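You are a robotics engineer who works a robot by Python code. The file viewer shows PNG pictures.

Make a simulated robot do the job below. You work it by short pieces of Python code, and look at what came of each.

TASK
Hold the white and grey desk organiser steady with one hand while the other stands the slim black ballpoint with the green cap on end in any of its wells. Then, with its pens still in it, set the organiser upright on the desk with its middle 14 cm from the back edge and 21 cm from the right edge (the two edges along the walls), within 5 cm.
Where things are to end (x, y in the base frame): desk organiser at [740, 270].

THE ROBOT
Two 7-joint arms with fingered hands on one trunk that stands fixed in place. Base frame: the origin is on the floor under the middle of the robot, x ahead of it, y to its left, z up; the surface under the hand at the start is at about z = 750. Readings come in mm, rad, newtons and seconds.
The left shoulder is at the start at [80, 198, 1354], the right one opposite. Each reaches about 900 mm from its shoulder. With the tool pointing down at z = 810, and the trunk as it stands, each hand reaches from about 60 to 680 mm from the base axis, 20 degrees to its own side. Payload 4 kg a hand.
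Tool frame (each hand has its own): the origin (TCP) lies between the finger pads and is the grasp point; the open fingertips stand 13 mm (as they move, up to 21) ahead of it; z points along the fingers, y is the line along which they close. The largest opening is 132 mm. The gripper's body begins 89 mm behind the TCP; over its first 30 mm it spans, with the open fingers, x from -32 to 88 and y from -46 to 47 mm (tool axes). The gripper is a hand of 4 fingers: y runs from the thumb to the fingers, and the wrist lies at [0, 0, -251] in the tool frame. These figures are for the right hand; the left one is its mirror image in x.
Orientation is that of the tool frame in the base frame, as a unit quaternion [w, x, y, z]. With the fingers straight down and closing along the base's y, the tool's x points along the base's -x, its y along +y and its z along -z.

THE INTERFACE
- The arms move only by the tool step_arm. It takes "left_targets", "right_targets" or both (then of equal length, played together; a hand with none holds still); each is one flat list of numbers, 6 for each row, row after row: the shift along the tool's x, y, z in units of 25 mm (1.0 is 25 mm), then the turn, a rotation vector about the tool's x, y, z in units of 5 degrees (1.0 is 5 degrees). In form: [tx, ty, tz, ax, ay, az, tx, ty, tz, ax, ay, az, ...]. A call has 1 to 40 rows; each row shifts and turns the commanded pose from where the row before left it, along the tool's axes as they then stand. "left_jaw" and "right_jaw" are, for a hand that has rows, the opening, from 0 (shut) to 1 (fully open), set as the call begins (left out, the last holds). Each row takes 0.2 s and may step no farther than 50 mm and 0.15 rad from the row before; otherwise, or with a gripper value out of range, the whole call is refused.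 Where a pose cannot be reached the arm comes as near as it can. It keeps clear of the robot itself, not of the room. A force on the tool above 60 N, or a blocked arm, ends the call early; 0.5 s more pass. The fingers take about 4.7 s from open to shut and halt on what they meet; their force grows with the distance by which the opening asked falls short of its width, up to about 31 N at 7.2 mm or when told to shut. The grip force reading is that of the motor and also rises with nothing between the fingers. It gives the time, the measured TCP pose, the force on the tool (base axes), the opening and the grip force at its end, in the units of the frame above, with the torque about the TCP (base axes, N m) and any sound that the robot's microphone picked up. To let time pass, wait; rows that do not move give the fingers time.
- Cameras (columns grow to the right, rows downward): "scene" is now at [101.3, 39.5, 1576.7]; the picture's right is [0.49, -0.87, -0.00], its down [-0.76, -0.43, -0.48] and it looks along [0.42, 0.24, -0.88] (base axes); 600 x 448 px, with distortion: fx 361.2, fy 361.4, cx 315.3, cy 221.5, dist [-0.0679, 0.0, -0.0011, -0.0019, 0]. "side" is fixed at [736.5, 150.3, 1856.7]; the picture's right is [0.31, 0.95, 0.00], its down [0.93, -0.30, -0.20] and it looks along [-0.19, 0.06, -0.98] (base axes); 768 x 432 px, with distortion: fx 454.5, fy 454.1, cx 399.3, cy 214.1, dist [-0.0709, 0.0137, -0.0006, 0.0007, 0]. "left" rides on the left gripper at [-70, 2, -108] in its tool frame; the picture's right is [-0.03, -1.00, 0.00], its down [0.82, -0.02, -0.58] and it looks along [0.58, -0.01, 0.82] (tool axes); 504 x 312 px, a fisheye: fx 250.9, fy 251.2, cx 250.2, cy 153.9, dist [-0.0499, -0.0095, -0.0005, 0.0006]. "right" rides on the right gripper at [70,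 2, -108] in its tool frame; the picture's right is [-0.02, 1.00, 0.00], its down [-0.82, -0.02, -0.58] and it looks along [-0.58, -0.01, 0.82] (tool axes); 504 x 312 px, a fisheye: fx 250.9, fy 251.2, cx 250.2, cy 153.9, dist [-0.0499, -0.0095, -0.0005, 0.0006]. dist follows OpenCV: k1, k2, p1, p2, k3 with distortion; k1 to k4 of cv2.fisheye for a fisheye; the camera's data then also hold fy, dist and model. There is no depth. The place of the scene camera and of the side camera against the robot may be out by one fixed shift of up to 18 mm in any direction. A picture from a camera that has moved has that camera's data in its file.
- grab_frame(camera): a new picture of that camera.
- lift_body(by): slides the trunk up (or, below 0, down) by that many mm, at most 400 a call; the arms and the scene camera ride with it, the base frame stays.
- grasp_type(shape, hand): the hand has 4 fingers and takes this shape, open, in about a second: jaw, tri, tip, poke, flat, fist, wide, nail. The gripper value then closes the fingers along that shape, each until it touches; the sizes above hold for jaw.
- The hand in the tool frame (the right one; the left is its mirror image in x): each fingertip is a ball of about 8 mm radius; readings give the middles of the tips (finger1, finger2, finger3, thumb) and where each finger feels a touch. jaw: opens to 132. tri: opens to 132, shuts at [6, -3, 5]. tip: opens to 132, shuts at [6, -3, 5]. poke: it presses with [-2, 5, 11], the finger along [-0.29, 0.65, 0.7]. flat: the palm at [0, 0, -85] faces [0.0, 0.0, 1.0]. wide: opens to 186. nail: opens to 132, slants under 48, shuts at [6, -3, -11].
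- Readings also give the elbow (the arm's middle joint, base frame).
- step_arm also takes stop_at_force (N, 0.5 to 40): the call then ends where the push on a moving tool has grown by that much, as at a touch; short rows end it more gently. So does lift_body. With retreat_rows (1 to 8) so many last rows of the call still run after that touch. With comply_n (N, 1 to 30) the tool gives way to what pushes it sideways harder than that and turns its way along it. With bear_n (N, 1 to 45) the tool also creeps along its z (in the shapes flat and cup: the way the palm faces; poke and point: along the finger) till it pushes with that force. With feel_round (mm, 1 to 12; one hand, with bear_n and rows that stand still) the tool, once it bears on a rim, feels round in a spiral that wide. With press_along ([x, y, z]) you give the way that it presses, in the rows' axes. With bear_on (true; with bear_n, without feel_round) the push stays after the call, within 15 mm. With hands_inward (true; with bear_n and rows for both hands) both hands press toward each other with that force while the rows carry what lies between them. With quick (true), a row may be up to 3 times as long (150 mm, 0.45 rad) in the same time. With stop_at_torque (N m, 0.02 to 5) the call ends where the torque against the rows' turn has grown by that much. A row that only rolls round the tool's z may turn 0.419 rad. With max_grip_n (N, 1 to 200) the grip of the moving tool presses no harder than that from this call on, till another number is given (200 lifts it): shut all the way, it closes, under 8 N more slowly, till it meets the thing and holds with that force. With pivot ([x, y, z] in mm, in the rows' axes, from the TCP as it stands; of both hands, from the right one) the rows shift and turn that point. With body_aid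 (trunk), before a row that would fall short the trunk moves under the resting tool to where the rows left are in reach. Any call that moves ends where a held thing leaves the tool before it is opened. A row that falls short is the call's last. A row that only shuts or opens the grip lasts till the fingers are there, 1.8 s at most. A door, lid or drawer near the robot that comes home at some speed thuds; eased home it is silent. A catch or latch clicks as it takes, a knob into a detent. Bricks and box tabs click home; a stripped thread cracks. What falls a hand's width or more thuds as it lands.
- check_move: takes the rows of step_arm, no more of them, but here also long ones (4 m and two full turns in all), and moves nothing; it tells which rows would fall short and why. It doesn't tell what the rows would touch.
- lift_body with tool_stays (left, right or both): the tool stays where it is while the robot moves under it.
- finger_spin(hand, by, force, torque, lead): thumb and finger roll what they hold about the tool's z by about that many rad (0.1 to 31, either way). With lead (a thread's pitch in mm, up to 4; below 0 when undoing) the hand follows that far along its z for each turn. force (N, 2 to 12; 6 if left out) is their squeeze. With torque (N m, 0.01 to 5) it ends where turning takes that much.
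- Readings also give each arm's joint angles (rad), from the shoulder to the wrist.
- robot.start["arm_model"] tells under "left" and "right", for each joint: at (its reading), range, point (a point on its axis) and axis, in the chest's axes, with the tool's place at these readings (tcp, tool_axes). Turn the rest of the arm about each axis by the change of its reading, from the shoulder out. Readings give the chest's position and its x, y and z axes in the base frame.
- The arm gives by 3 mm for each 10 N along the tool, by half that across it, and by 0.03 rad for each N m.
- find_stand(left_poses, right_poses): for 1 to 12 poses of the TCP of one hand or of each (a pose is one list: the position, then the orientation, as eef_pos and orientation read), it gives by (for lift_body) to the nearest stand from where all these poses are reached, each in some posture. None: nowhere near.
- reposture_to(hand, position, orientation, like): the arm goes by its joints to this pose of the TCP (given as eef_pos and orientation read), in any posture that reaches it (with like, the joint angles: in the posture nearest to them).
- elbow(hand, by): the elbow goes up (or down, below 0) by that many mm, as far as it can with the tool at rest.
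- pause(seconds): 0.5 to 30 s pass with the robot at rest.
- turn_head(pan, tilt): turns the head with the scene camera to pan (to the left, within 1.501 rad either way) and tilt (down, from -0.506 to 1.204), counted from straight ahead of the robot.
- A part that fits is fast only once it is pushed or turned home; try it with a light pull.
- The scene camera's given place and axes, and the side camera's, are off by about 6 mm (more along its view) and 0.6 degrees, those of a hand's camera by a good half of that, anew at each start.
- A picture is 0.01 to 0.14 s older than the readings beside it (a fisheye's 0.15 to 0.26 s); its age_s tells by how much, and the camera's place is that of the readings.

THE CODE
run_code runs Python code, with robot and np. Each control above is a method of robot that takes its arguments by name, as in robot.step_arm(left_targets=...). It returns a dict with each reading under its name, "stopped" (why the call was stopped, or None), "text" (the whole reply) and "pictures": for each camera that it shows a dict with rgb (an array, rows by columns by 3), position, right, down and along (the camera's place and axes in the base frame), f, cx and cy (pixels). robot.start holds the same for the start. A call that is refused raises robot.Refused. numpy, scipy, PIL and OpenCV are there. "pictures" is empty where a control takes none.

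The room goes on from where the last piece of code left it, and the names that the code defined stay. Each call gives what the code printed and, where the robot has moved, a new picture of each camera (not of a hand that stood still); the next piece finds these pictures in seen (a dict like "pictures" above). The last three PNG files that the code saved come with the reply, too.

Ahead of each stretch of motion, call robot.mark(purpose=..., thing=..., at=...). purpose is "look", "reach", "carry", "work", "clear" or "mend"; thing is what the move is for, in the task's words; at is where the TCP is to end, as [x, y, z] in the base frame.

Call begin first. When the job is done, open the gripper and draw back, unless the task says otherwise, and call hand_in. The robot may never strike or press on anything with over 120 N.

Request:
begin()

```text
The code runs in /workdir/runs/start0.
time_s: 0.0
left_eef_pos: [369.3, 379.1, 1009.3]
left_orientation: [0.0, 0.0, 1.0, -0.001]
left_force: [-0.4, -0.1, 0.7]
left_moment: [-0.01, 0.02, 0.0]
left_finger_gap: 131.9
left_finger_force: 0.0
left_shape: jaw
left_fingertips: [[-17.8, 74.1, 5.4], [18.2, 73.1, 4.9], [18.3, -73.5, 4.2], [-17.6, -74.5, 4.7]]
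left_joint angles: [0.56, -0.703, 1.663, 1.068, 1.183, -2.738, 2.194]
left_elbow: [120.1, 224.4, 1160.7]
right_eef_pos: [633.9, 64.8, 1135.2]
right_orientation: [-0.001, 0.0, 1.0, -0.001]
right_force: [0.3, 0.2, 0.4]
right_moment: [0.0, 0.02, 0.0]
right_finger_gap: 132.0
right_finger_force: 0.1
right_shape: jaw
right_fingertips: [[18.3, 73.9, 5.1], [-17.9, 72.8, 4.8], [-18.3, -74.6, 4.4], [17.5, -74.5, 5.4]]
right_joint angles: [-0.443, 1.117, 0.213, 0.731, 1.847, 2.861, 0.719]
right_elbow: [365.9, -58.3, 1275.2]
trunk travel left (down, up): [-764.0, 76.0]
chest position: [4.2, 2.6, 1355.0]
chest axes: [[1.0, 0.0004, -0.0025], [-0.0004, 1.0, -0.0012], [0.0025, 0.0012, 1.0]]
head pan, tilt: [0.51, 1.065]
at 0 s; pictures: scene, right, left, side
```

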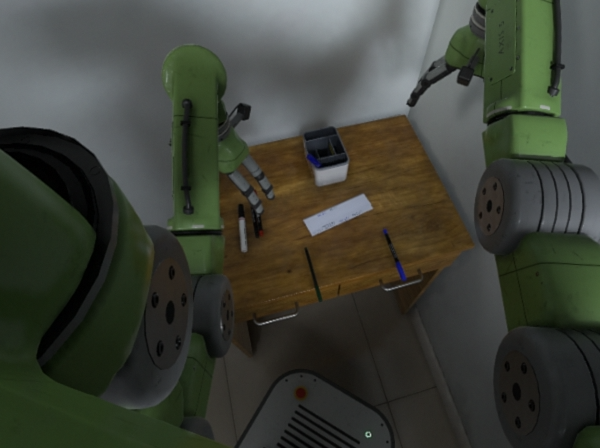

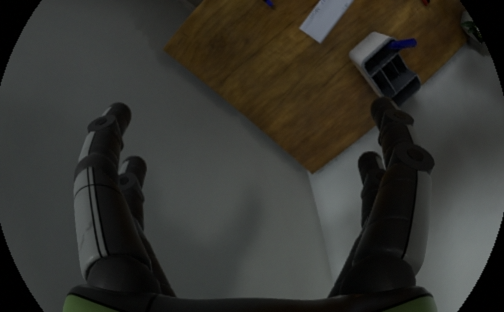

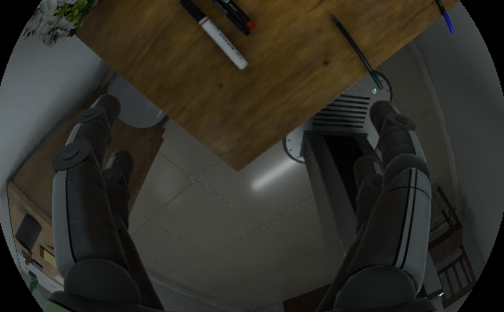

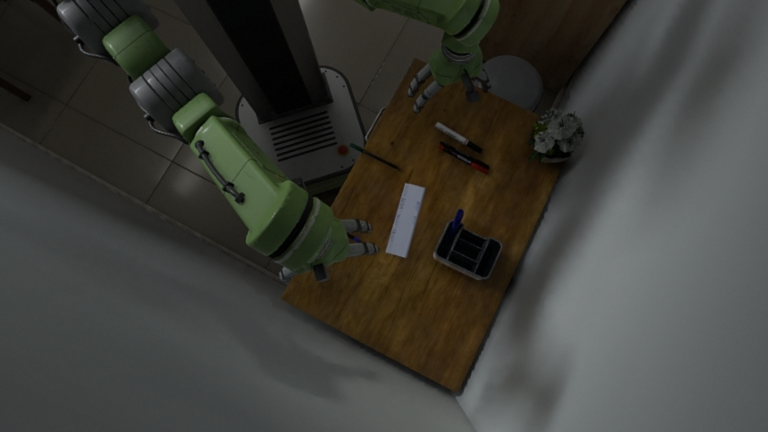

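```python
import cv2, json
from PIL import Image
print(robot.start.keys())
print(robot.start['arm_model'])
P=robot.start['pictures']
for k,v in P.items():
    print(k,{a:(b if a!='rgb' else b.shape) for a,b in v.items()})
def crop(p,box,s,name,g=0.7):
    a=p['rgb'][box[1]:box[3],box[0]:box[2]]
    a=(255*(a/255.)**g).astype(np.uint8)
    a=cv2.resize(a,None,fx=s,fy=s,interpolation=cv2.INTER_CUBIC)
    Image.fromarray(a).save(name)
crop(P['side'],(320,100,540,300),5,'a.png')
crop(P['scene'],(220,100,480,330),4,'b.png')
crop(P['left'],(280,0,480,130),5,'c.png')
```

```text
dict_keys(['stopped', 'text', 'time_s', 'left_eef_pos', 'left_orientation', 'left_force', 'left_moment', 'left_finger_gap', 'left_finger_force', 'left_shape', 'left_fingertips', 'left_joint angles', 'left_elbow', 'right_eef_pos', 'right_orientation', 'right_force', 'right_moment', 'right_finger_gap', 'right_finger_force', 'right_shape', 'right_fingertips', 'right_joint angles', 'right_elbow', 'trunk travel left (down, up)', 'chest position', 'chest axes', 'head pan, tilt', 'pictures', 'arm_model'])
{'left': {'at': [0.56043, -0.70319, 1.66347, 1.06849, 1.18316, -2.73912, 2.19353], 'range': [[-1.8675, 1.8675], [-1.15192, 2.16421], [-0.45379, 1.65806], [0.03491, 2.56563], [-2.86234, 2.86234], [-2.86234, 2.86234], [-3.00197, 3.00197]], 'point': [[76.4, 195.8, 100.6], [76.6, 195.9, 0.6], [-15.0, 138.3, -127.8], [119.2, 222.5, -194.1], [206.8, 277.5, -183.0], [364.2, 376.3, -90.7], [364.6, 376.5, -160.7]], 'axis': [[-0.0025, -0.0012, 1.0], [0.5315, -0.8471, 0.0003], [0.5315, -0.8471, 0.0003], [0.5315, -0.8471, 0.0003], [-0.7587, -0.4762, -0.4446], [-0.5076, -0.7047, 0.4958], [-0.0046, -0.0029, 1.0]], 'slides': [False, False, False, False, False, False, False], 'tcp': [365.4, 377.1, -342.1], 'tool_axes': [[-1.0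, 0.0004, -0.0046], [0.0004, 1.0, 0.0029], [0.0046, 0.0029, -1.0]]}, 'right': {'at': [-0.44366, 1.11684, 0.21345, 0.73147, 1.84656, 2.8599, 0.71925], 'range': [[-1.8675, 1.8675], [-1.15192, 2.16421], [-0.45379, 1.65806], [0.03491, 2.56563], [-2.86234, 2.86234], [-2.86234, 2.86234], [-3.00197, 3.00197]], 'point': [[76.4, -199.3, 100.1], [76.6, -199.2, 0.1], [213.1, -134.3, -73.1], [368.2, -60.6, -77.7], [461.3, -16.4, -63.1], [626.3, 62.0, 35.2], [626.6, 62.1, -34.8]], 'axis': [[0.0025, 0.0012, -1.0], [0.4292, -0.9032, 0.0], [0.4292, -0.9032, 0.0], [0.4292, -0.9032, 0.0], [0.7953, 0.3779, 0.4739], [0.6533, 0.5715, -0.4966], [0.0041, 0.0015, -1.0]], 'slides': [False, False, False, False, False, False, False], 'tcp': [627.3, 62.4, -216.1], 'tool_axes': [[-1.0, -0.0004, -0.0041], [-0.0004, 1.0, 0.0015], [0.0041, 0.0015, -1.0]]}}
scene {'position': array([ 101.3,   39.5, 1576.7]), 'right': array([ 4.880e-01, -8.728e-01, -2.000e-04]), 'down': array([-0.7643, -0.4272, -0.4831]), 'along': array([ 0.4216,  0.2359, -0.8756]), 'f': 361.2, 'cx': 315.3, 'cy': 221.5, 'fy': 361.4, 'dist': array([-0.0679,  0.    , -0.0011, -0.0019,  0.    ]), 'model': 'radial', 'age_s': 0.018, 'rgb': (448, 600, 3)}
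right {'position': array([ 563.3,   67.1, 1243.3]), 'right': array([ 2.560e-02,  9.997e-01, -1.000e-04]), 'down': array([ 0.8167, -0.0208,  0.5767]), 'along': array([ 0.5765, -0.0149, -0.8169]), 'f': 250.9, 'cx': 250.2, 'cy': 153.9, 'fy': 251.2, 'dist': array([-0.0499, -0.0095, -0.0005,  0.0006]), 'model': 'fisheye', 'age_s': 0.198, 'rgb': (312, 504, 3)}
left {'position': array([ 440.1,  381.8, 1117.9]), 'right': array([ 0.0247, -0.9997, -0.0017]), 'down': array([-0.8158, -0.0211,  0.5778]), 'along': array([-0.5777, -0.0129, -0.8162]), 'f': 250.9, 'cx': 250.2, 'cy': 153.9, 'fy': 251.2, 'dist': array([-0.0499, -0.0095, -0.0005,  0.0006]), 'model': 'fisheye', 'age_s': 0.221, 'rgb': (312, 504, 3)}
side {'position': array([ 736.5,  150.3, 1856.7]), 'right': array([0.309 , 0.9511, 0.    ]), 'down': array([ 0.9325, -0.303 , -0.1964]), 'along': array([-0.1868,  0.0607, -0.9805]), 'f': 454.5, 'cx': 399.3, 'cy': 214.1, 'fy': 454.1, 'dist': array([-0.0709,  0.0137, -0.0006,  0.0007,  0.    ]), 'model': 'radial', 'age_s': 0.055, 'rgb': (432, 768, 3)}
at 0 s; pictures: a.png, b.png, c.png
```

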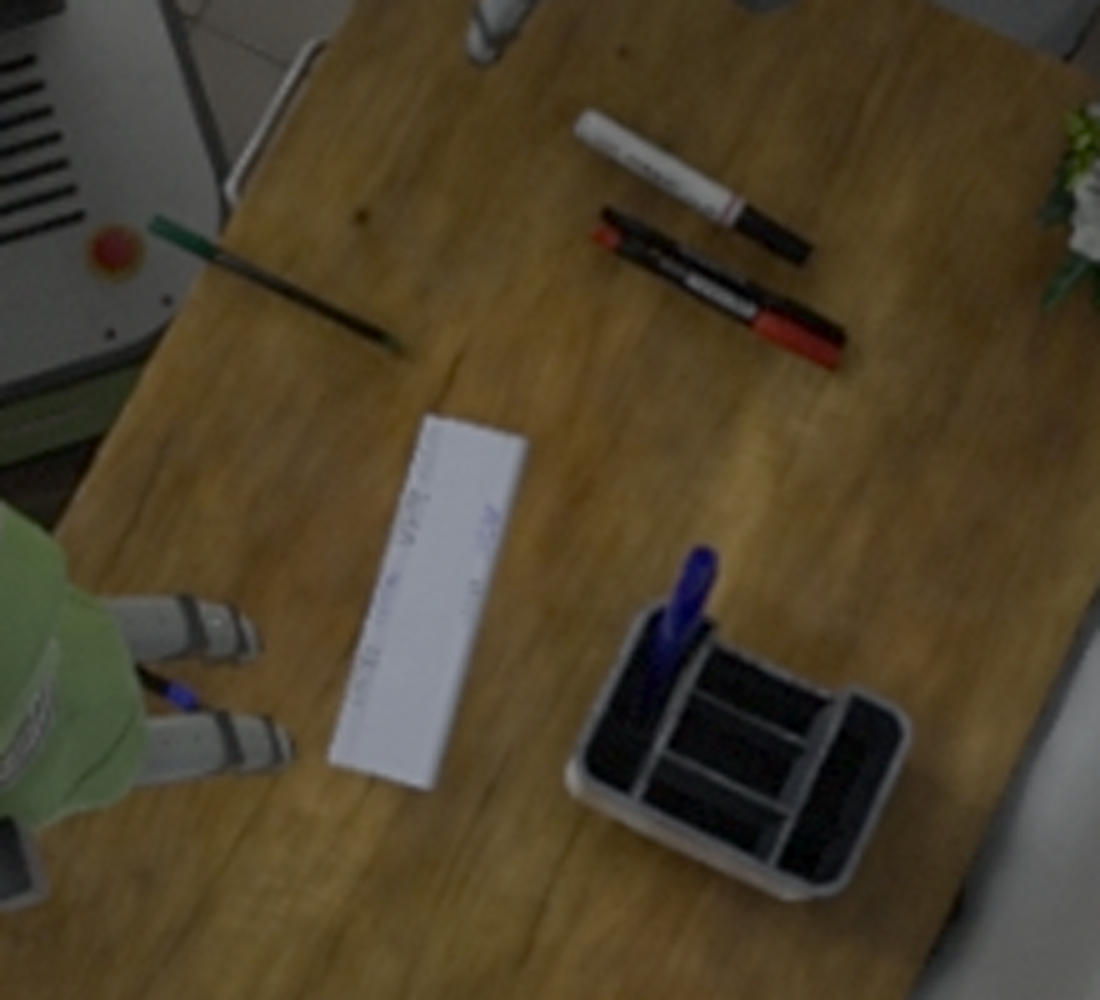

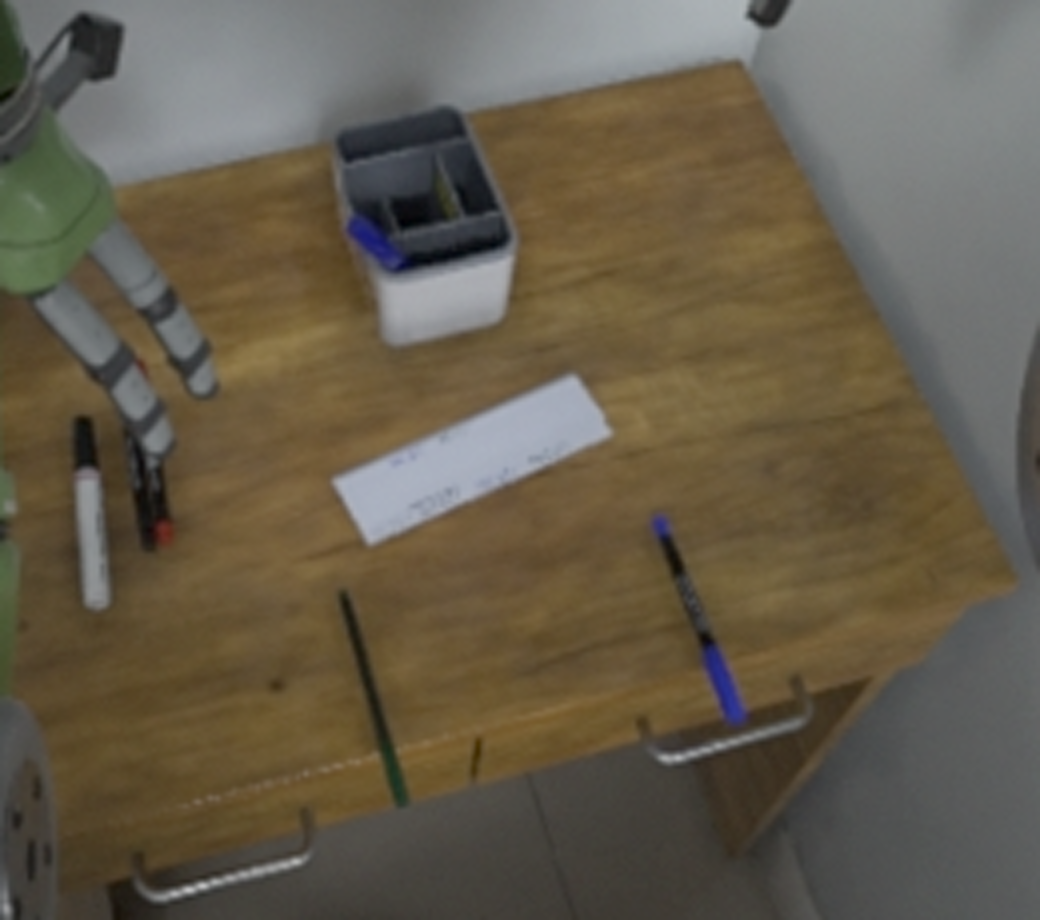

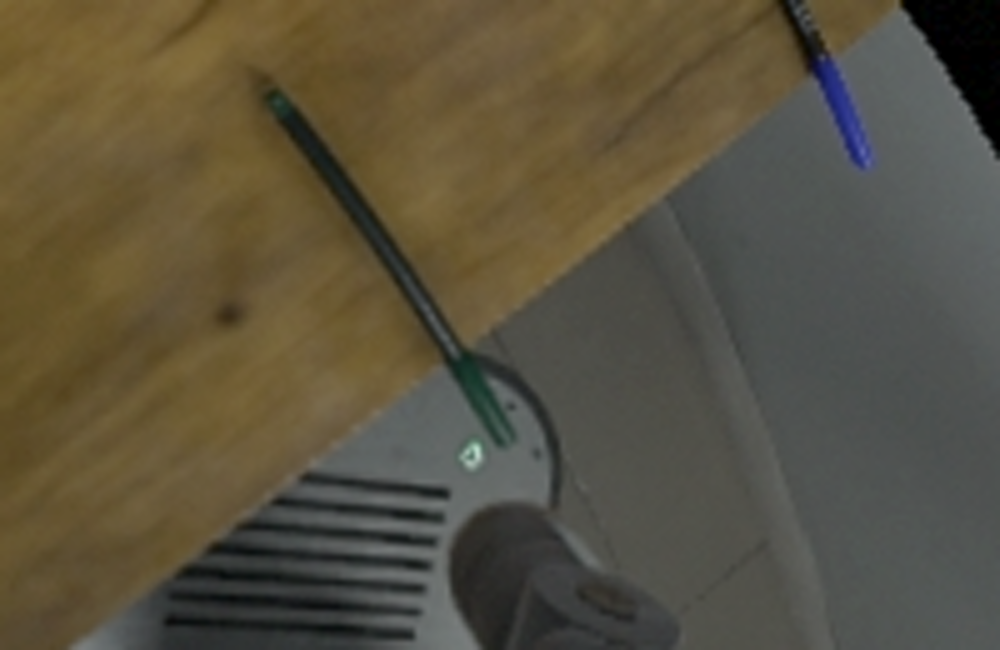

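```python
from scipy.spatial.transform import Rotation as Rot
np.set_printoptions(precision=3,suppress=True,linewidth=160)
def K(p): return np.array([[p['f'],0,p['cx']],[0,p['fy'],p['cy']],[0,0,1.]])
def ray(p,uv):
    a=np.array(uv,float).reshape(1,1,2)
    if p['model']=='fisheye': n=cv2.fisheye.undistortPoints(a,K(p),np.array(p['dist'],float))
    else: n=cv2.undistortPoints(a,K(p),np.array(p['dist'],float))
    x,y=n.ravel(); d=x*p['right']+y*p['down']+p['along']
    return np.array(p['position'],float),d/np.linalg.norm(d)
def onz(p,uv,z):
    o,d=ray(p,uv); return o+d*(z-o[2])/d[2]
def proj(p,X):
    X=np.atleast_2d(np.array(X,float))-p['position']
    c=np.stack([X@p['right'],X@p['down'],X@p['along']],1)
    if p['model']=='fisheye':
        r=np.hypot(c[:,0],c[:,1]); th=np.arctan2(r,c[:,2]); k=p['dist']
        td=th*(1+k[0]*th**2+k[1]*th**4+k[2]*th**6+k[3]*th**8)
        return np.stack([p['cx']+p['f']*td*c[:,0]/r,p['cy']+p['fy']*td*c[:,1]/r],1)
    u,_=cv2.projectPoints(c.reshape(-1,1,3),np.zeros(3),np.zeros(3),K(p),np.array(p['dist'],float))
    return u.reshape(-1,2)
def tri(obs):
    A=np.zeros((3,3));b=np.zeros(3);rs=[ray(p,uv) for p,uv in obs]
    for o,d in rs:
        M=np.eye(3)-np.outer(d,d);A+=M;b+=M@o
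    X=np.linalg.solve(A,b)
    return X,[round(float(np.linalg.norm(np.cross(X-o,d))),1) for o,d in rs]
def un(box,s,uv): return (box[0]+(uv[0]+.5)/s-.5, box[1]+(uv[1]+.5)/s-.5)
S=lambda u,v:(P['side'],un((320,100),5,(u,v)))
C=lambda u,v:(P['scene'],un((220,100),4,(u,v)))
L=lambda u,v:(P['left'],un((280,0),5,(u,v)))
pts={'capend':[S(152,222),C(403,805),L(507,443)],'tip':[S(402,351),C(343,590),L(268,88)],
'knot':[S(361,215),C(277,685),L(229,314)],
'paper1':[S(428,415),C(368,545)],'paper2':[S(527,438),C(332,481)],'paper3':[S(432,790),C(574,374)],'paper4':[S(330,762),C(611,432)],
'BR':[(P['side'],(459,394)),C(741,60),(P['right'],(311.5,173))],'FR':[(P['side'],(281,297)),C(1016,580),(P['right'],(164,49))],
'FL':[(P['side'],(415,58)),(P['left'],(238,170))],'bluetop':[S(705,552),C(353,222),(P['right'],(415,42))]}
for k,o in pts.items():
    print(k,*tri(o),[onz(p,uv,750) for p,uv in o])
crop(P['right'],(290,0,450,130),7,'a.png')
crop(P['side'],(420,195,515,290),11,'b.png',0.55)
crop(P['scene'],(290,115,365,195),13,'c.png',0.55)
```

```text
capend [318.358 152.486 749.822] [6.8, 4.5, 4.8] [array([311.695, 155.119, 750.   ]), array([320.127, 148.332, 750.   ]), array([323.147, 155.451, 750.   ])]
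tip [423.433 254.514 745.833] [7.3, 5.4, 6.6] [array([417.22 , 255.905, 750.   ]), array([422.914, 248.092, 750.   ]), array([429.006, 259.933, 750.   ])]
knot [347.578 257.973 743.259] [8.1, 5.5, 6.7] [array([341.432, 258.396, 750.   ]), array([348.199, 251.371, 750.   ]), array([354.507, 264.834, 750.   ])]
paper1 [455.509 253.223 754.477] [4.4, 4.4] [array([453.221, 257.973, 750.   ]), array([458.127, 249.943, 750.   ])]
paper2 [483.07  295.933 757.781] [4.7, 4.7] [array([479.973, 301.59 , 750.   ]), array([487.393, 293.584, 750.   ])]
paper3 [635.339 195.249 756.948] [5.4, 5.4] [array([633.682, 200.883, 750.   ]), array([640.634, 191.161, 750.   ])]
paper4 [606.698 153.232 755.681] [4.5, 4.5] [array([605.243, 157.735, 750.   ]), array([610.893, 149.507, 750.   ])]
BR [975.722 212.769 749.73 ] [6.0, 9.7, 3.8] [array([975.199, 218.73 , 750.   ]), array([974.407, 202.832, 750.   ]), array([976.523, 216.681, 750.   ])]
FR [ 637.841 -117.248  751.369] [6.2, 7.8, 9.3] [array([ 631.716, -115.988,  750.   ]), array([ 638.248, -125.393,  750.   ]), array([ 644.916, -111.3  ,  750.   ])]
FL [109.213 399.961 709.748] [0.1, 0.1] [array([131.138, 391.303, 750.   ]), array([141.942, 398.082, 750.   ])]
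bluetop [588.87  336.933 887.069] [5.5, 5.8, 6.1] [array([562.928, 367.226, 750.   ]), array([681.543, 388.797, 750.   ]), array([606.757, 444.808, 750.   ])]
at 0 s; pictures: a.png, b.png, c.png
```

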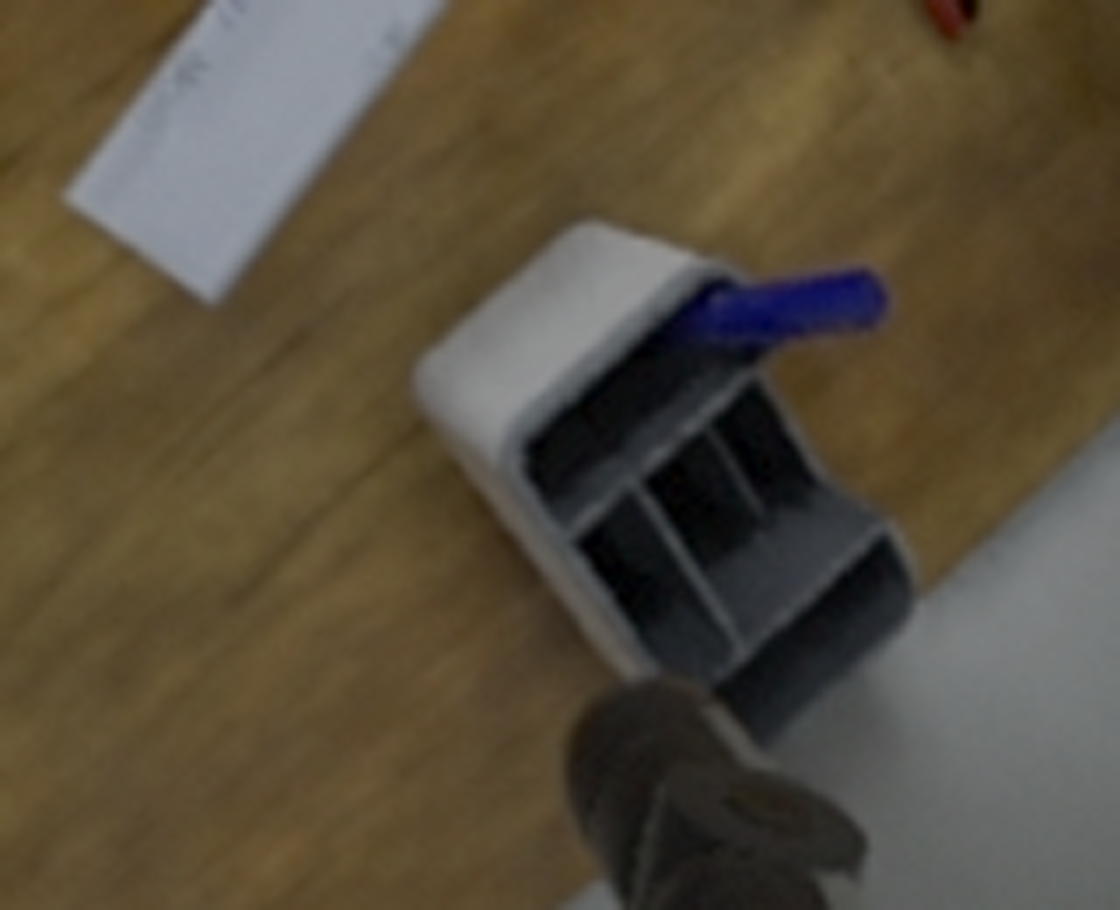

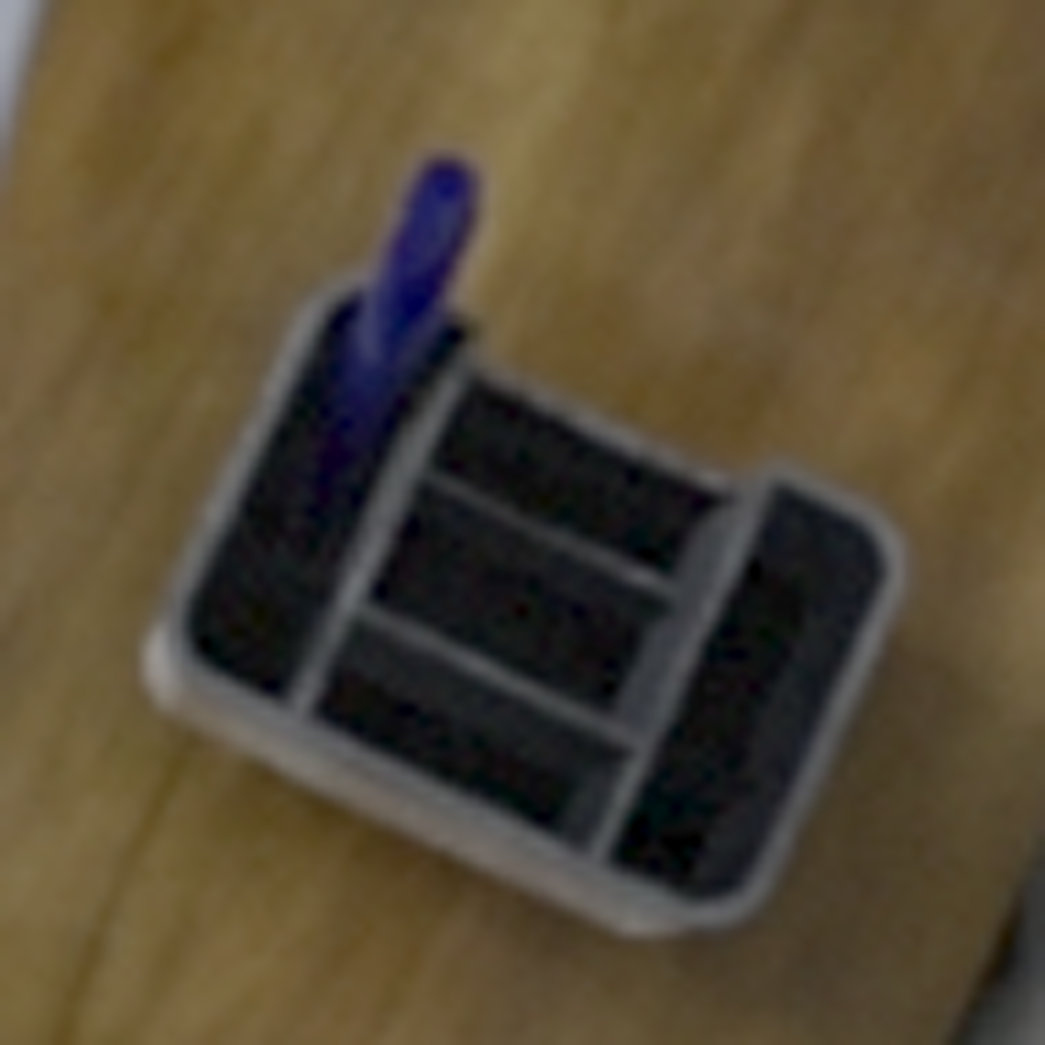

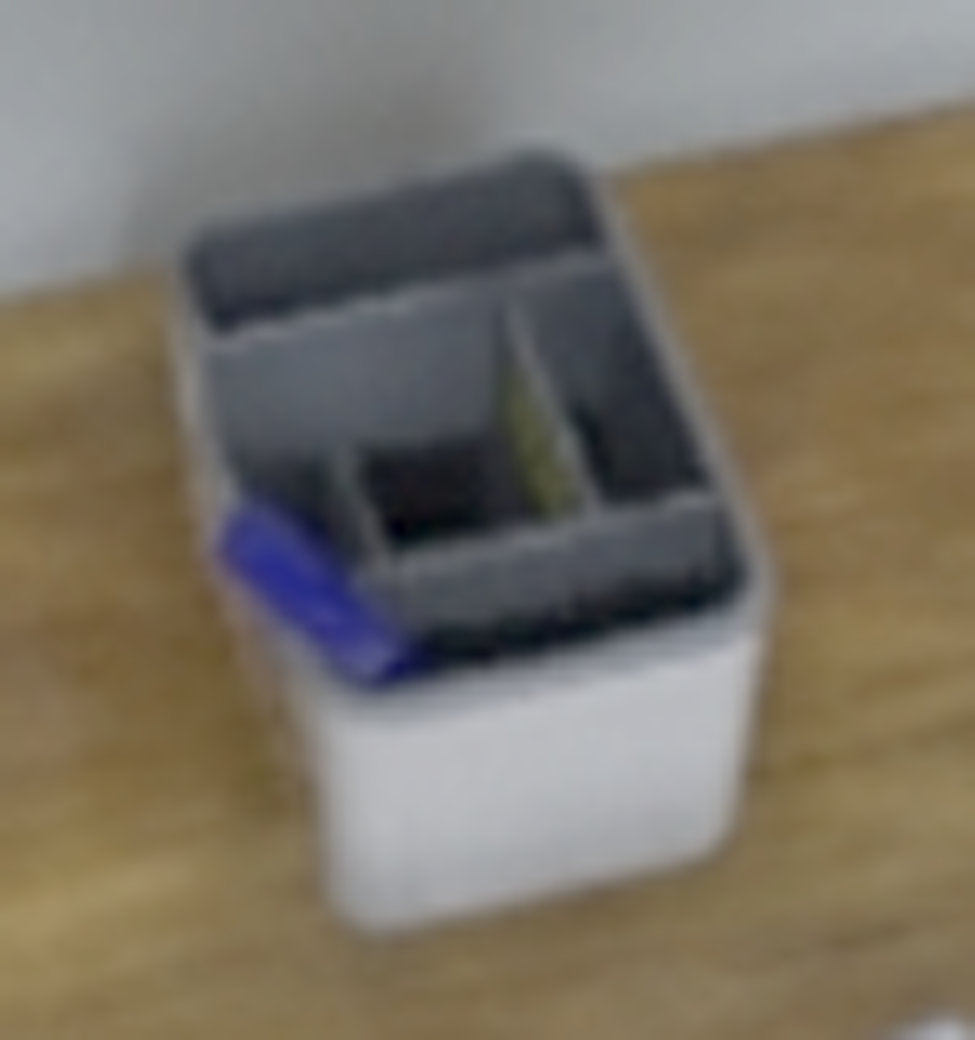

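```python
R7=lambda u,v:(P['right'],un((290,0),7,(u,v)))
S11=lambda u,v:(P['side'],un((420,195),11,(u,v)))
C13=lambda u,v:(P['scene'],un((290,115),13,(u,v)))
pts['paper3'].append(R7(216,308)); pts['paper4'].append(R7(63,200))
pts['bluetop']=[S11(445,180),C13(245,532),R7(868,297)]
pts['d1R']=[S11(297,712),C13(728,497),R7(566,540)]
pts['d1m']=[S11(350,610),C13(597,522),R7(632,480)]
pts['d1L']=[S11(470,358),R7(765,362)]
pts['d2R']=[S11(597,866),C13(617,255)]
pts['d2m']=[S11(650,745),C13(512,285),R7(742,655)]
pts['d2L']=[S11(770,472),C13(205,345),R7(888,520)]
pts['redend']=[S(838,360),R7(950,35)]
pts['redtail']=[S(597,233),C(165,542),(P['left'],(253,28))]
pts['whitetail']=[S(580,122),C(97,607),(P['left'],(244,67))]
del pts['FL']
from scipy.optimize import least_squares
names=['side','scene','left','right']
def cname(p):
    for n in names:
        if p is P[n]: return n
def adj(p,x):
    q=dict(p);R=Rot.from_rotvec(x[3:6]).as_matrix()
    q['position']=p['position']+x[:3]
    for a in('right','down','along'): q[a]=R@p[a]
    return q
keys=list(pts)
X0=np.array([tri(pts[k])[0] for k in keys])
sig={'side':[10,10,12,.008,.008,.008],'scene':[10,10,12,.008,.008,.008],'left':[2.5]*3+[.005]*3,'right':[2.5]*3+[.005]*3}
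def res(x):
    cams={n:adj(P[n],x[6*i:6*i+6]) for i,n in enumerate(names)}
    X=x[24:].reshape(-1,3);r=[]
    for i,n in enumerate(names): r+=list(x[6*i:6*i+6]/sig[n])
    for k,Xk in zip(keys,X):
        for p,uv in pts[k]: r+=list((proj(cams[cname(p)],Xk)[0]-uv)/0.6)
    for k in ['paper1','paper2','paper3','paper4','BR','FR']: r.append((X[keys.index(k)][2]-X[keys.index('knot')][2])/1.0)
    r.append((X[keys.index('knot')][2]-750)/5)
    return np.array(r)
sol=least_squares(res,np.r_[np.zeros(24),X0.ravel()],loss='soft_l1',x_scale='jac')
print(sol.cost)
CAL={n:sol.x[6*i:6*i+6] for i,n in enumerate(names)}
print(CAL)
XX=dict(zip(keys,sol.x[24:].reshape(-1,3)))
for k in keys: print(k,XX[k])
Q={n:adj(P[n],CAL[n]) for n in names}
```

```text
14.210610784841196
{'side': array([12.467,  2.198,  1.08 ,  0.003,  0.   , -0.002]), 'scene': array([ 2.828,  4.667, -1.692,  0.007, -0.005,  0.007]), 'left': array([-0.196, -0.725, -1.575, -0.   , -0.   , -0.001]), 'right': array([-0.47 ,  0.3  ,  1.61 ,  0.002, -0.003, -0.001])}
capend [325.147 159.835 756.183]
tip [428.836 260.609 751.96 ]
knot [354.14  264.333 750.02 ]
paper1 [464.699 263.565 749.922]
paper2 [492.574 307.248 750.205]
paper3 [646.541 206.508 750.318]
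paper4 [617.003 162.516 750.036]
BR [986.147 220.952 749.458]
FR [ 645.362 -110.832  750.235]
bluetop [597.01  345.722 878.925]
d1R [685.953 287.223 833.6  ]
d1m [668.099 306.312 831.595]
d1L [627.303 346.494 831.794]
d2R [734.417 336.552 831.291]
d2m [714.915 353.821 832.965]
d2L [667.717 398.458 834.293]
redend [503.836 468.94  756.515]
redtail [400.696 376.553 752.964]
whitetail [340.772 387.996 754.634]
at 0 s; pictures: none, as the robot has not moved
```

```python
ang=np.radians(44.3);U=np.array([np.cos(ang),np.sin(ang),0]);V=np.array([-np.sin(ang),np.cos(ang),0]);Z=np.array([0,0,1.])
def rect(p,c,half,s,z,g=0.6,grid=20,A=None,B=None):
    A=-V if A is None else A; B=-U if B is None else B
    n=int(2*half*s);a=(np.arange(n)/s-half)
    aa,bb=np.meshgrid(a,a)
    X=np.array([c[0],c[1],z])+aa[...,None]*A+bb[...,None]*B
    uv=proj(p,X.reshape(-1,3)).reshape(n,n,2).astype(np.float32)
    im=cv2.remap(p['rgb'],uv[...,0],uv[...,1],cv2.INTER_CUBIC)
    im=(255*(im/255.)**g).astype(np.uint8)
    if grid:
        for t in np.arange(-(half//grid)*grid,half,grid):
            for t2 in np.arange(-(half//grid)*grid,half,grid):
                cv2.circle(im,(int((t+half)*s),int((t2+half)*s)),2 if (t or t2) else 4,(255,0,0),-1)
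    return im
OC=np.array([679,342,750.])
Image.fromarray(np.hstack([rect(Q[n],OC,100,3,832) for n in('side','scene','right')])).save('a.png')
Image.fromarray(np.hstack([rect(Q[n],OC,100,3,750) for n in('side','scene','right')])).save('b.png')
Image.fromarray(rect(Q['side'],[560,300],500,1.1,750,grid=100)).save('c.png')
for k in keys: print(k,XX[k]@U,XX[k]@V)
print(OC@U,OC@V, np.array([740,270,0])@U,np.array([740,270,0])@V)
```

```text
capend 344.3364641475306 -112.69542800325117
tip 488.9281014295631 -112.98925283803526
knot 438.0697462683939 -58.15508024945646
paper1 516.6598423793586 -135.9216557939195
paper2 567.1178194797154 -124.12623107677484
paper3 606.9530691863368 -303.7572113820699
paper4 555.0879919974958 -314.6125099835286
BR 860.0948361713582 -530.6061041330995
FR 384.4742253584991 -530.052916050934
bluetop 668.7333884454363 -169.5296956971761
d1R 691.5324375301316 -273.5163261417576
d1m 692.086665974759 -247.38512568616852
d1L 690.9528791809639 -190.13452423022233
d2R 760.6693177102798 -272.06019514087
d2m 758.7729919172731 -246.08067286692219
d2L 756.1691158810067 -181.1698866970623
redend 688.107205209559 -16.26969786251783
redtail 549.7652967264489 -10.355662958092688
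whitetail 514.8702244148517 39.68556116279377
724.8133938022406 -229.45706388097528 718.1847500071361 -323.59027311893567
at 0 s; pictures: a.png, b.png, c.png
```

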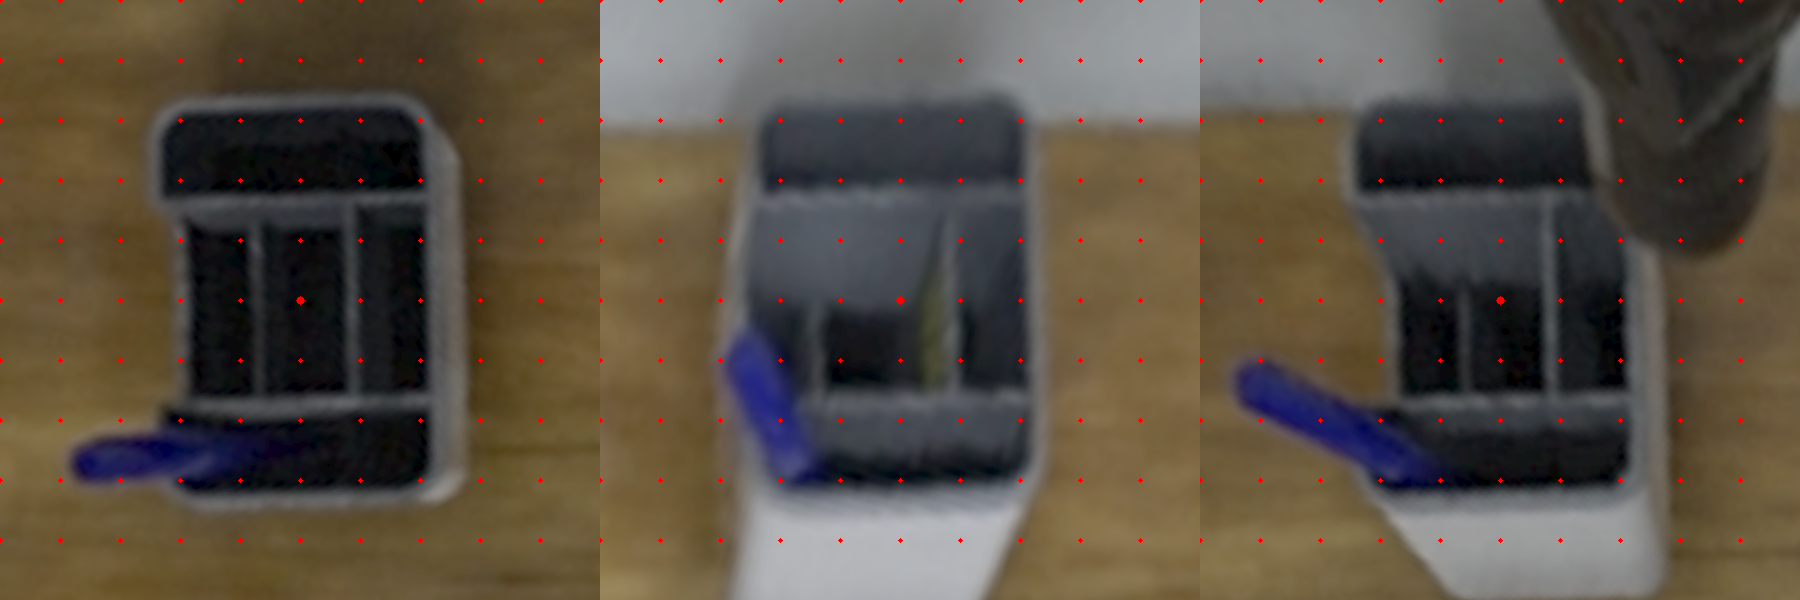

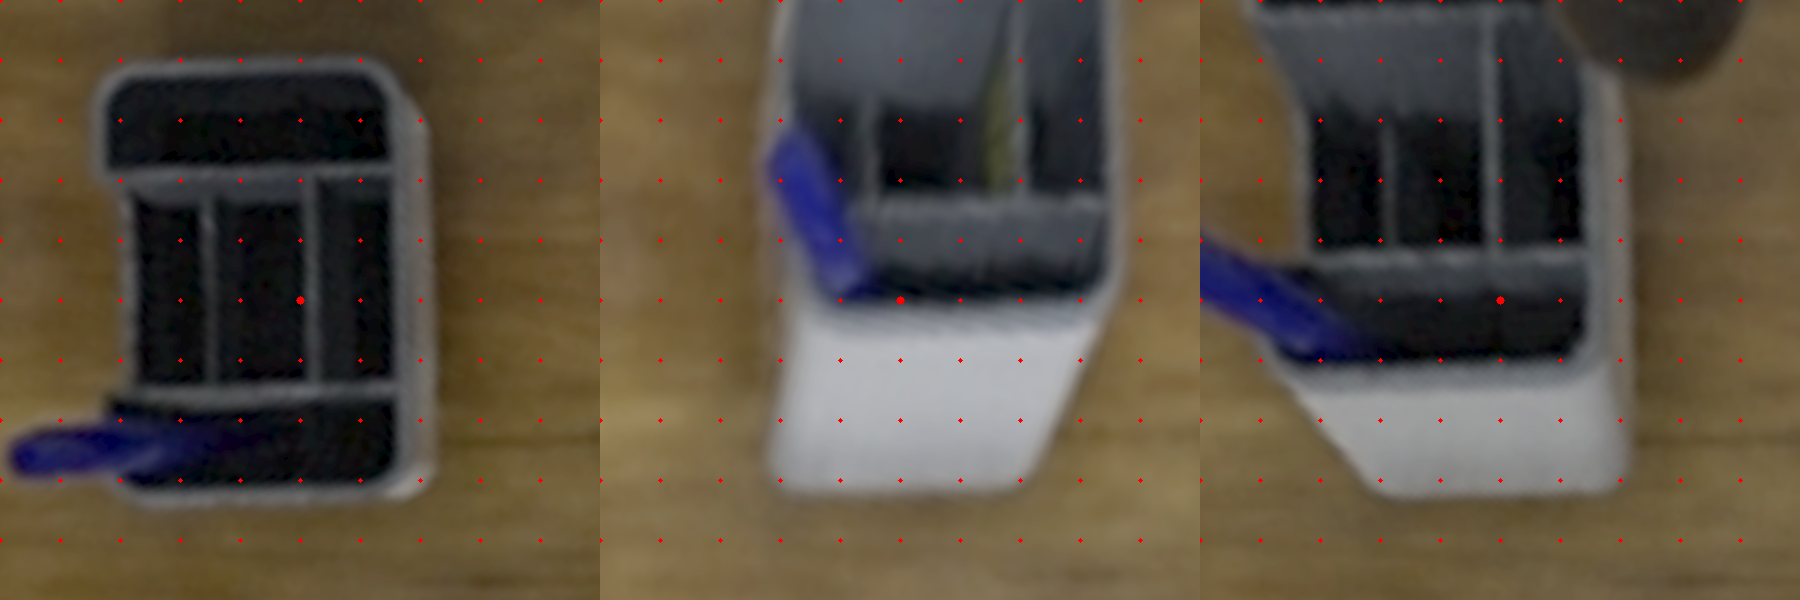

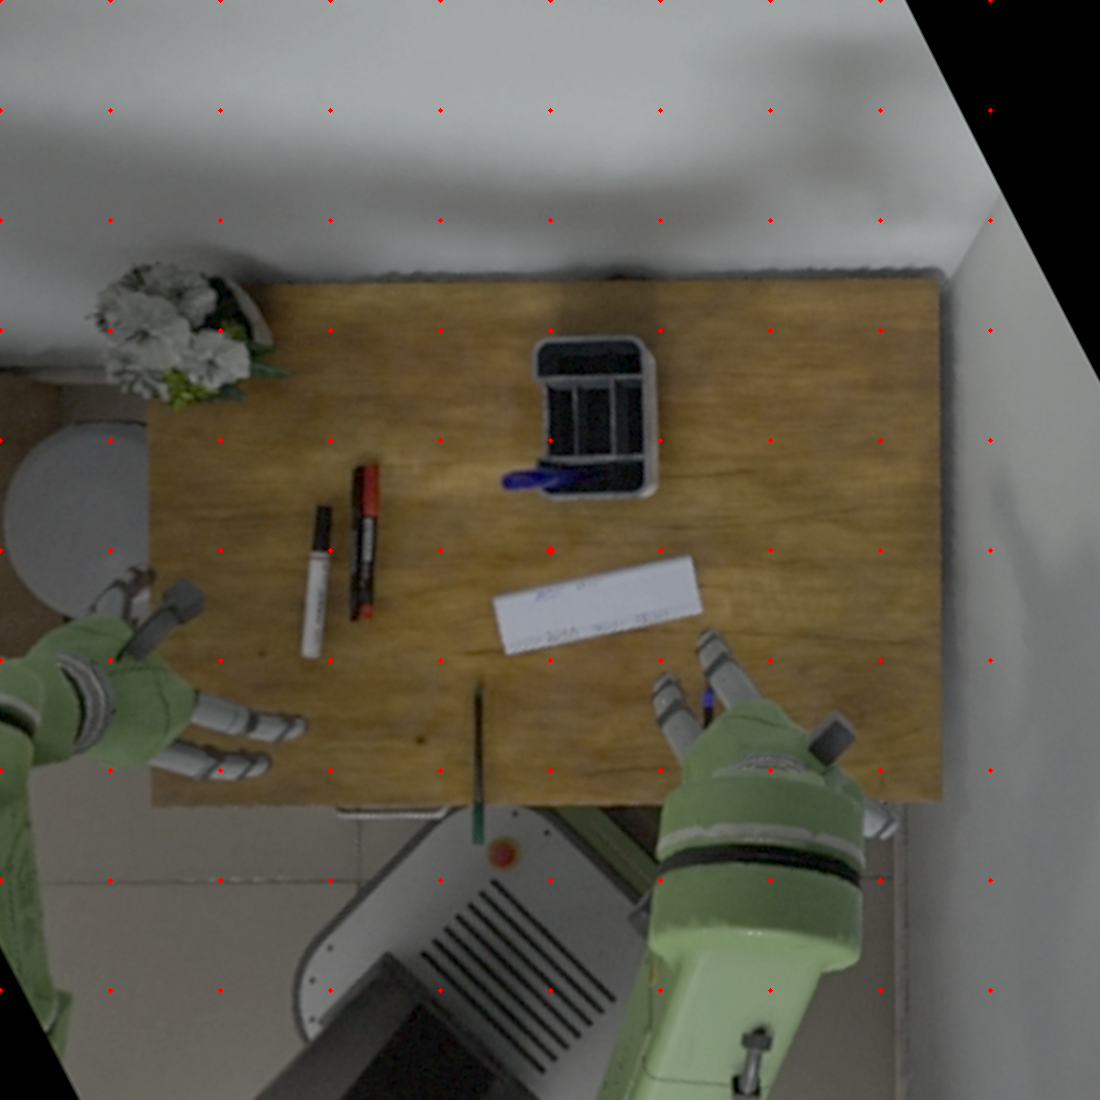

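```python
D=np.stack([U,V,Z],1)
def B(u,v,z): return D@np.array([u,v,z],float)
def toD(p): return D.T@np.array(p,float)
def q2R(q): return Rot.from_quat([q[1],q[2],q[3],q[0]]).as_matrix()
def R2q(R):
    q=Rot.from_matrix(R).as_quat(); return [float(q[3]),float(q[0]),float(q[1]),float(q[2])]
def ori(yaw,tilt):
    # tool x heads to desk angle yaw; fingers lean from straight down toward that heading by tilt
    h=B(np.cos(np.radians(yaw)),np.sin(np.radians(yaw)),0);t=np.radians(tilt)
    z=h*np.sin(t)-Z*np.cos(t);x=h*np.cos(t)+Z*np.sin(t)
    return np.stack([x,np.cross(z,x),z],1)
def pose(p,R): return [float(a) for a in p]+R2q(R)
AM=robot.start['arm_model']
def fk(hand,q,chest):
    m=AM[hand];R=np.eye(3);t=np.zeros(3);ps=[]
    for i in range(7):
        a=np.array(m['axis'][i]);a=a/np.linalg.norm(a);p=np.array(m['point'][i])
        ps.append(R@p+t+chest)
        Ri=Rot.from_rotvec(a*(q[i]-m['at'][i])).as_matrix()
        t=t+R@(p-Ri@p);R=R@Ri
    return R@np.array(m['tcp'])+t+chest,R@np.array(m['tool_axes']).T,np.array(ps)
def ik(hand,p,R,q0,chest,w=3):
    rg=np.array(AM[hand]['range']);q0=np.clip(q0,rg[:,0]+1e-4,rg[:,1]-1e-4)
    def f(q):
        pp,RR,_=fk(hand,q,chest)
        return np.r_[pp-p,300*Rot.from_matrix(RR@R.T).as_rotvec(),w*(q-q0)]
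    s=least_squares(f,q0,bounds=(rg[:,0],rg[:,1]));return s.x,np.linalg.norm(s.fun[:6])
GP=np.array([-18,0,0.])
for al in (30,45):
    Rp=ori(0,al);pp=B(360,-113,755)-Rp@GP
    Rq=ori(115,-(90-al));pq=B(775,-228,888)-Rq@GP
    print(al,robot.find_stand(left_poses=[pose(pp,Rp)])['text'])
    for th in (30,35):
        Rr=ori(0,90-th)
        rp=[pose(B(675,-228,785),Rr),pose(B(670,-323,785),Rr),pose(B(590,-228,830),Rr)]
        print(al,th,robot.find_stand(left_poses=[pose(pp,Rp),pose(pq,Rq),pose(pq+110*Z,Rq)],right_poses=rp)['text'])
ch0=np.array(robot.start['chest position'])
for dz in (0,-150,-200,-250):
    ch=ch0+dz*Z
    print(dz)
    for al in(30,45):
        Rp=ori(0,al);pp=B(360,-113,755)-Rp@GP
        q=np.array(AM['left']['at']);q[6]=0.7
        q,e=ik('left',pp,Rp,q,ch);print(' pick',al,q,round(e,1),fk('left',q,ch)[2][3])
        Rq=ori(115,-(90-al));pq=B(775,-228,1000)-Rq@GP
        q,e=ik('left',pq,Rq,np.array(AM['left']['at']),ch);print(' place',al,q,round(e,1),fk('left',q,ch)[2][3])
    q=np.array(AM['right']['at']);q[6]=2.9
    q,e=ik('right',B(675,-228,785),ori(0,57),q,ch);print(' right',q,round(e,1),fk('right',q,ch)[2][3])
    q=np.array(AM['right']['at']);q[6]=-2.5
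    q,e=ik('right',B(675,-228,785),ori(0,57),q,ch);print(' right',q,round(e,1),fk('right',q,ch)[2][3])
```

```text
30 by: 0.0
30 30 by: -300.0
30 35 by: -300.0
45 by: 0.0
45 30 by: -300.0
45 35 by: -300.0
0
 pick 30 [-0.539 -0.922  1.016  1.232 -0.115 -1.461  0.32 ] 0.1 [  10.942  241.003 1090.231]
 place 30 [ 0.553  0.191  0.722  0.752  1.246 -1.261  0.807] 0.2 [ 240.309  296.75  1116.977]
 pick 45 [-0.811 -0.885  1.001  1.094 -0.344 -1.584  0.737] 0.1 [  30.092  252.883 1086.552]
 place 45 [ 0.497  0.286  0.756  0.721  1.028 -1.482  1.101] 0.2 [ 266.356  299.107 1141.438]
 right [-0.458  0.722 -0.21   1.34   2.862  1.865  3.002] 365.9 [ 282.869  -97.025 1100.815]
 right [-0.738  0.913 -0.211  0.292  2.862  0.008 -1.314] 49.8 [ 280.206  -15.413 1148.183]
-150
 pick 30 [-0.537 -1.081  1.147  1.688  0.137 -1.958  0.324] 0.1 [ -5.541 250.596 961.246]
 place 30 [ 0.553  0.205  0.974  0.835  1.248 -1.556  1.196] 0.1 [ 254.258  305.36  1010.995]
 pick 45 [-0.809 -1.133  1.182  1.565 -0.139 -1.966  0.621] 0.1 [  6.867 276.869 968.332]
 place 45 [ 0.497  0.379  0.953  0.752  1.145 -1.837  1.431] 0.1 [ 286.779  310.199 1045.655]
 right [-0.621  0.824 -0.21   1.829  1.972  2.862  3.002] 327.5 [284.241 -51.279 975.098]
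 right [-0.762  0.768 -0.192  0.98   2.862  0.664 -1.656] 22.0 [253.944 -31.796 963.736]
-200
 pick 30 [-0.537 -1.063  1.167  1.817  0.253 -2.178  0.366] 0.1 [  1.042 246.609 910.511]
 place 30 [ 0.553  0.263  1.025  0.829  1.27  -1.651  1.308] 0.1 [264.188 311.486 981.745]
 pick 45 [-0.808 -1.149  1.205  1.711 -0.06  -2.128  0.601] 0.1 [  6.899 276.717 921.127]
 place 45 [ 0.497  0.461  0.984  0.73   1.197 -1.944  1.533] 0.1 [ 297.234  315.876 1020.621]
 right [-0.63   0.868 -0.21   1.836  1.958  2.862  3.002] 302.4 [290.815 -43.457 936.358]
 right [-0.751  0.76  -0.195  1.168  2.862  0.875 -1.776] 17.2 [253.936 -35.228 911.415]
-250
 pick 30 [-0.536 -1.007  1.192  1.919  0.418 -2.458  0.46 ] 0.1 [ 16.472 237.384 857.283]
 place 30 [ 0.553  0.345  1.06   0.807  1.298 -1.741  1.414] 0.1 [275.561 318.502 955.941]
 pick 45 [-0.807 -1.126  1.224  1.839  0.036 -2.321  0.597] 0.1 [ 12.764 270.486 869.643]
 place 45 [ 0.497  0.567  0.996  0.693  1.252 -2.043  1.628] 0.1 [308.185 321.821 999.288]
 right [-0.641  0.917 -0.21   1.838  1.942  2.862  3.002] 279.1 [297.5   -35.153 899.228]
 right [-0.737  0.779 -0.188  1.285  2.862  1.044 -1.871] 10.2 [260.31  -34.065 866.878]
at 0 s; pictures: scene, side
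```

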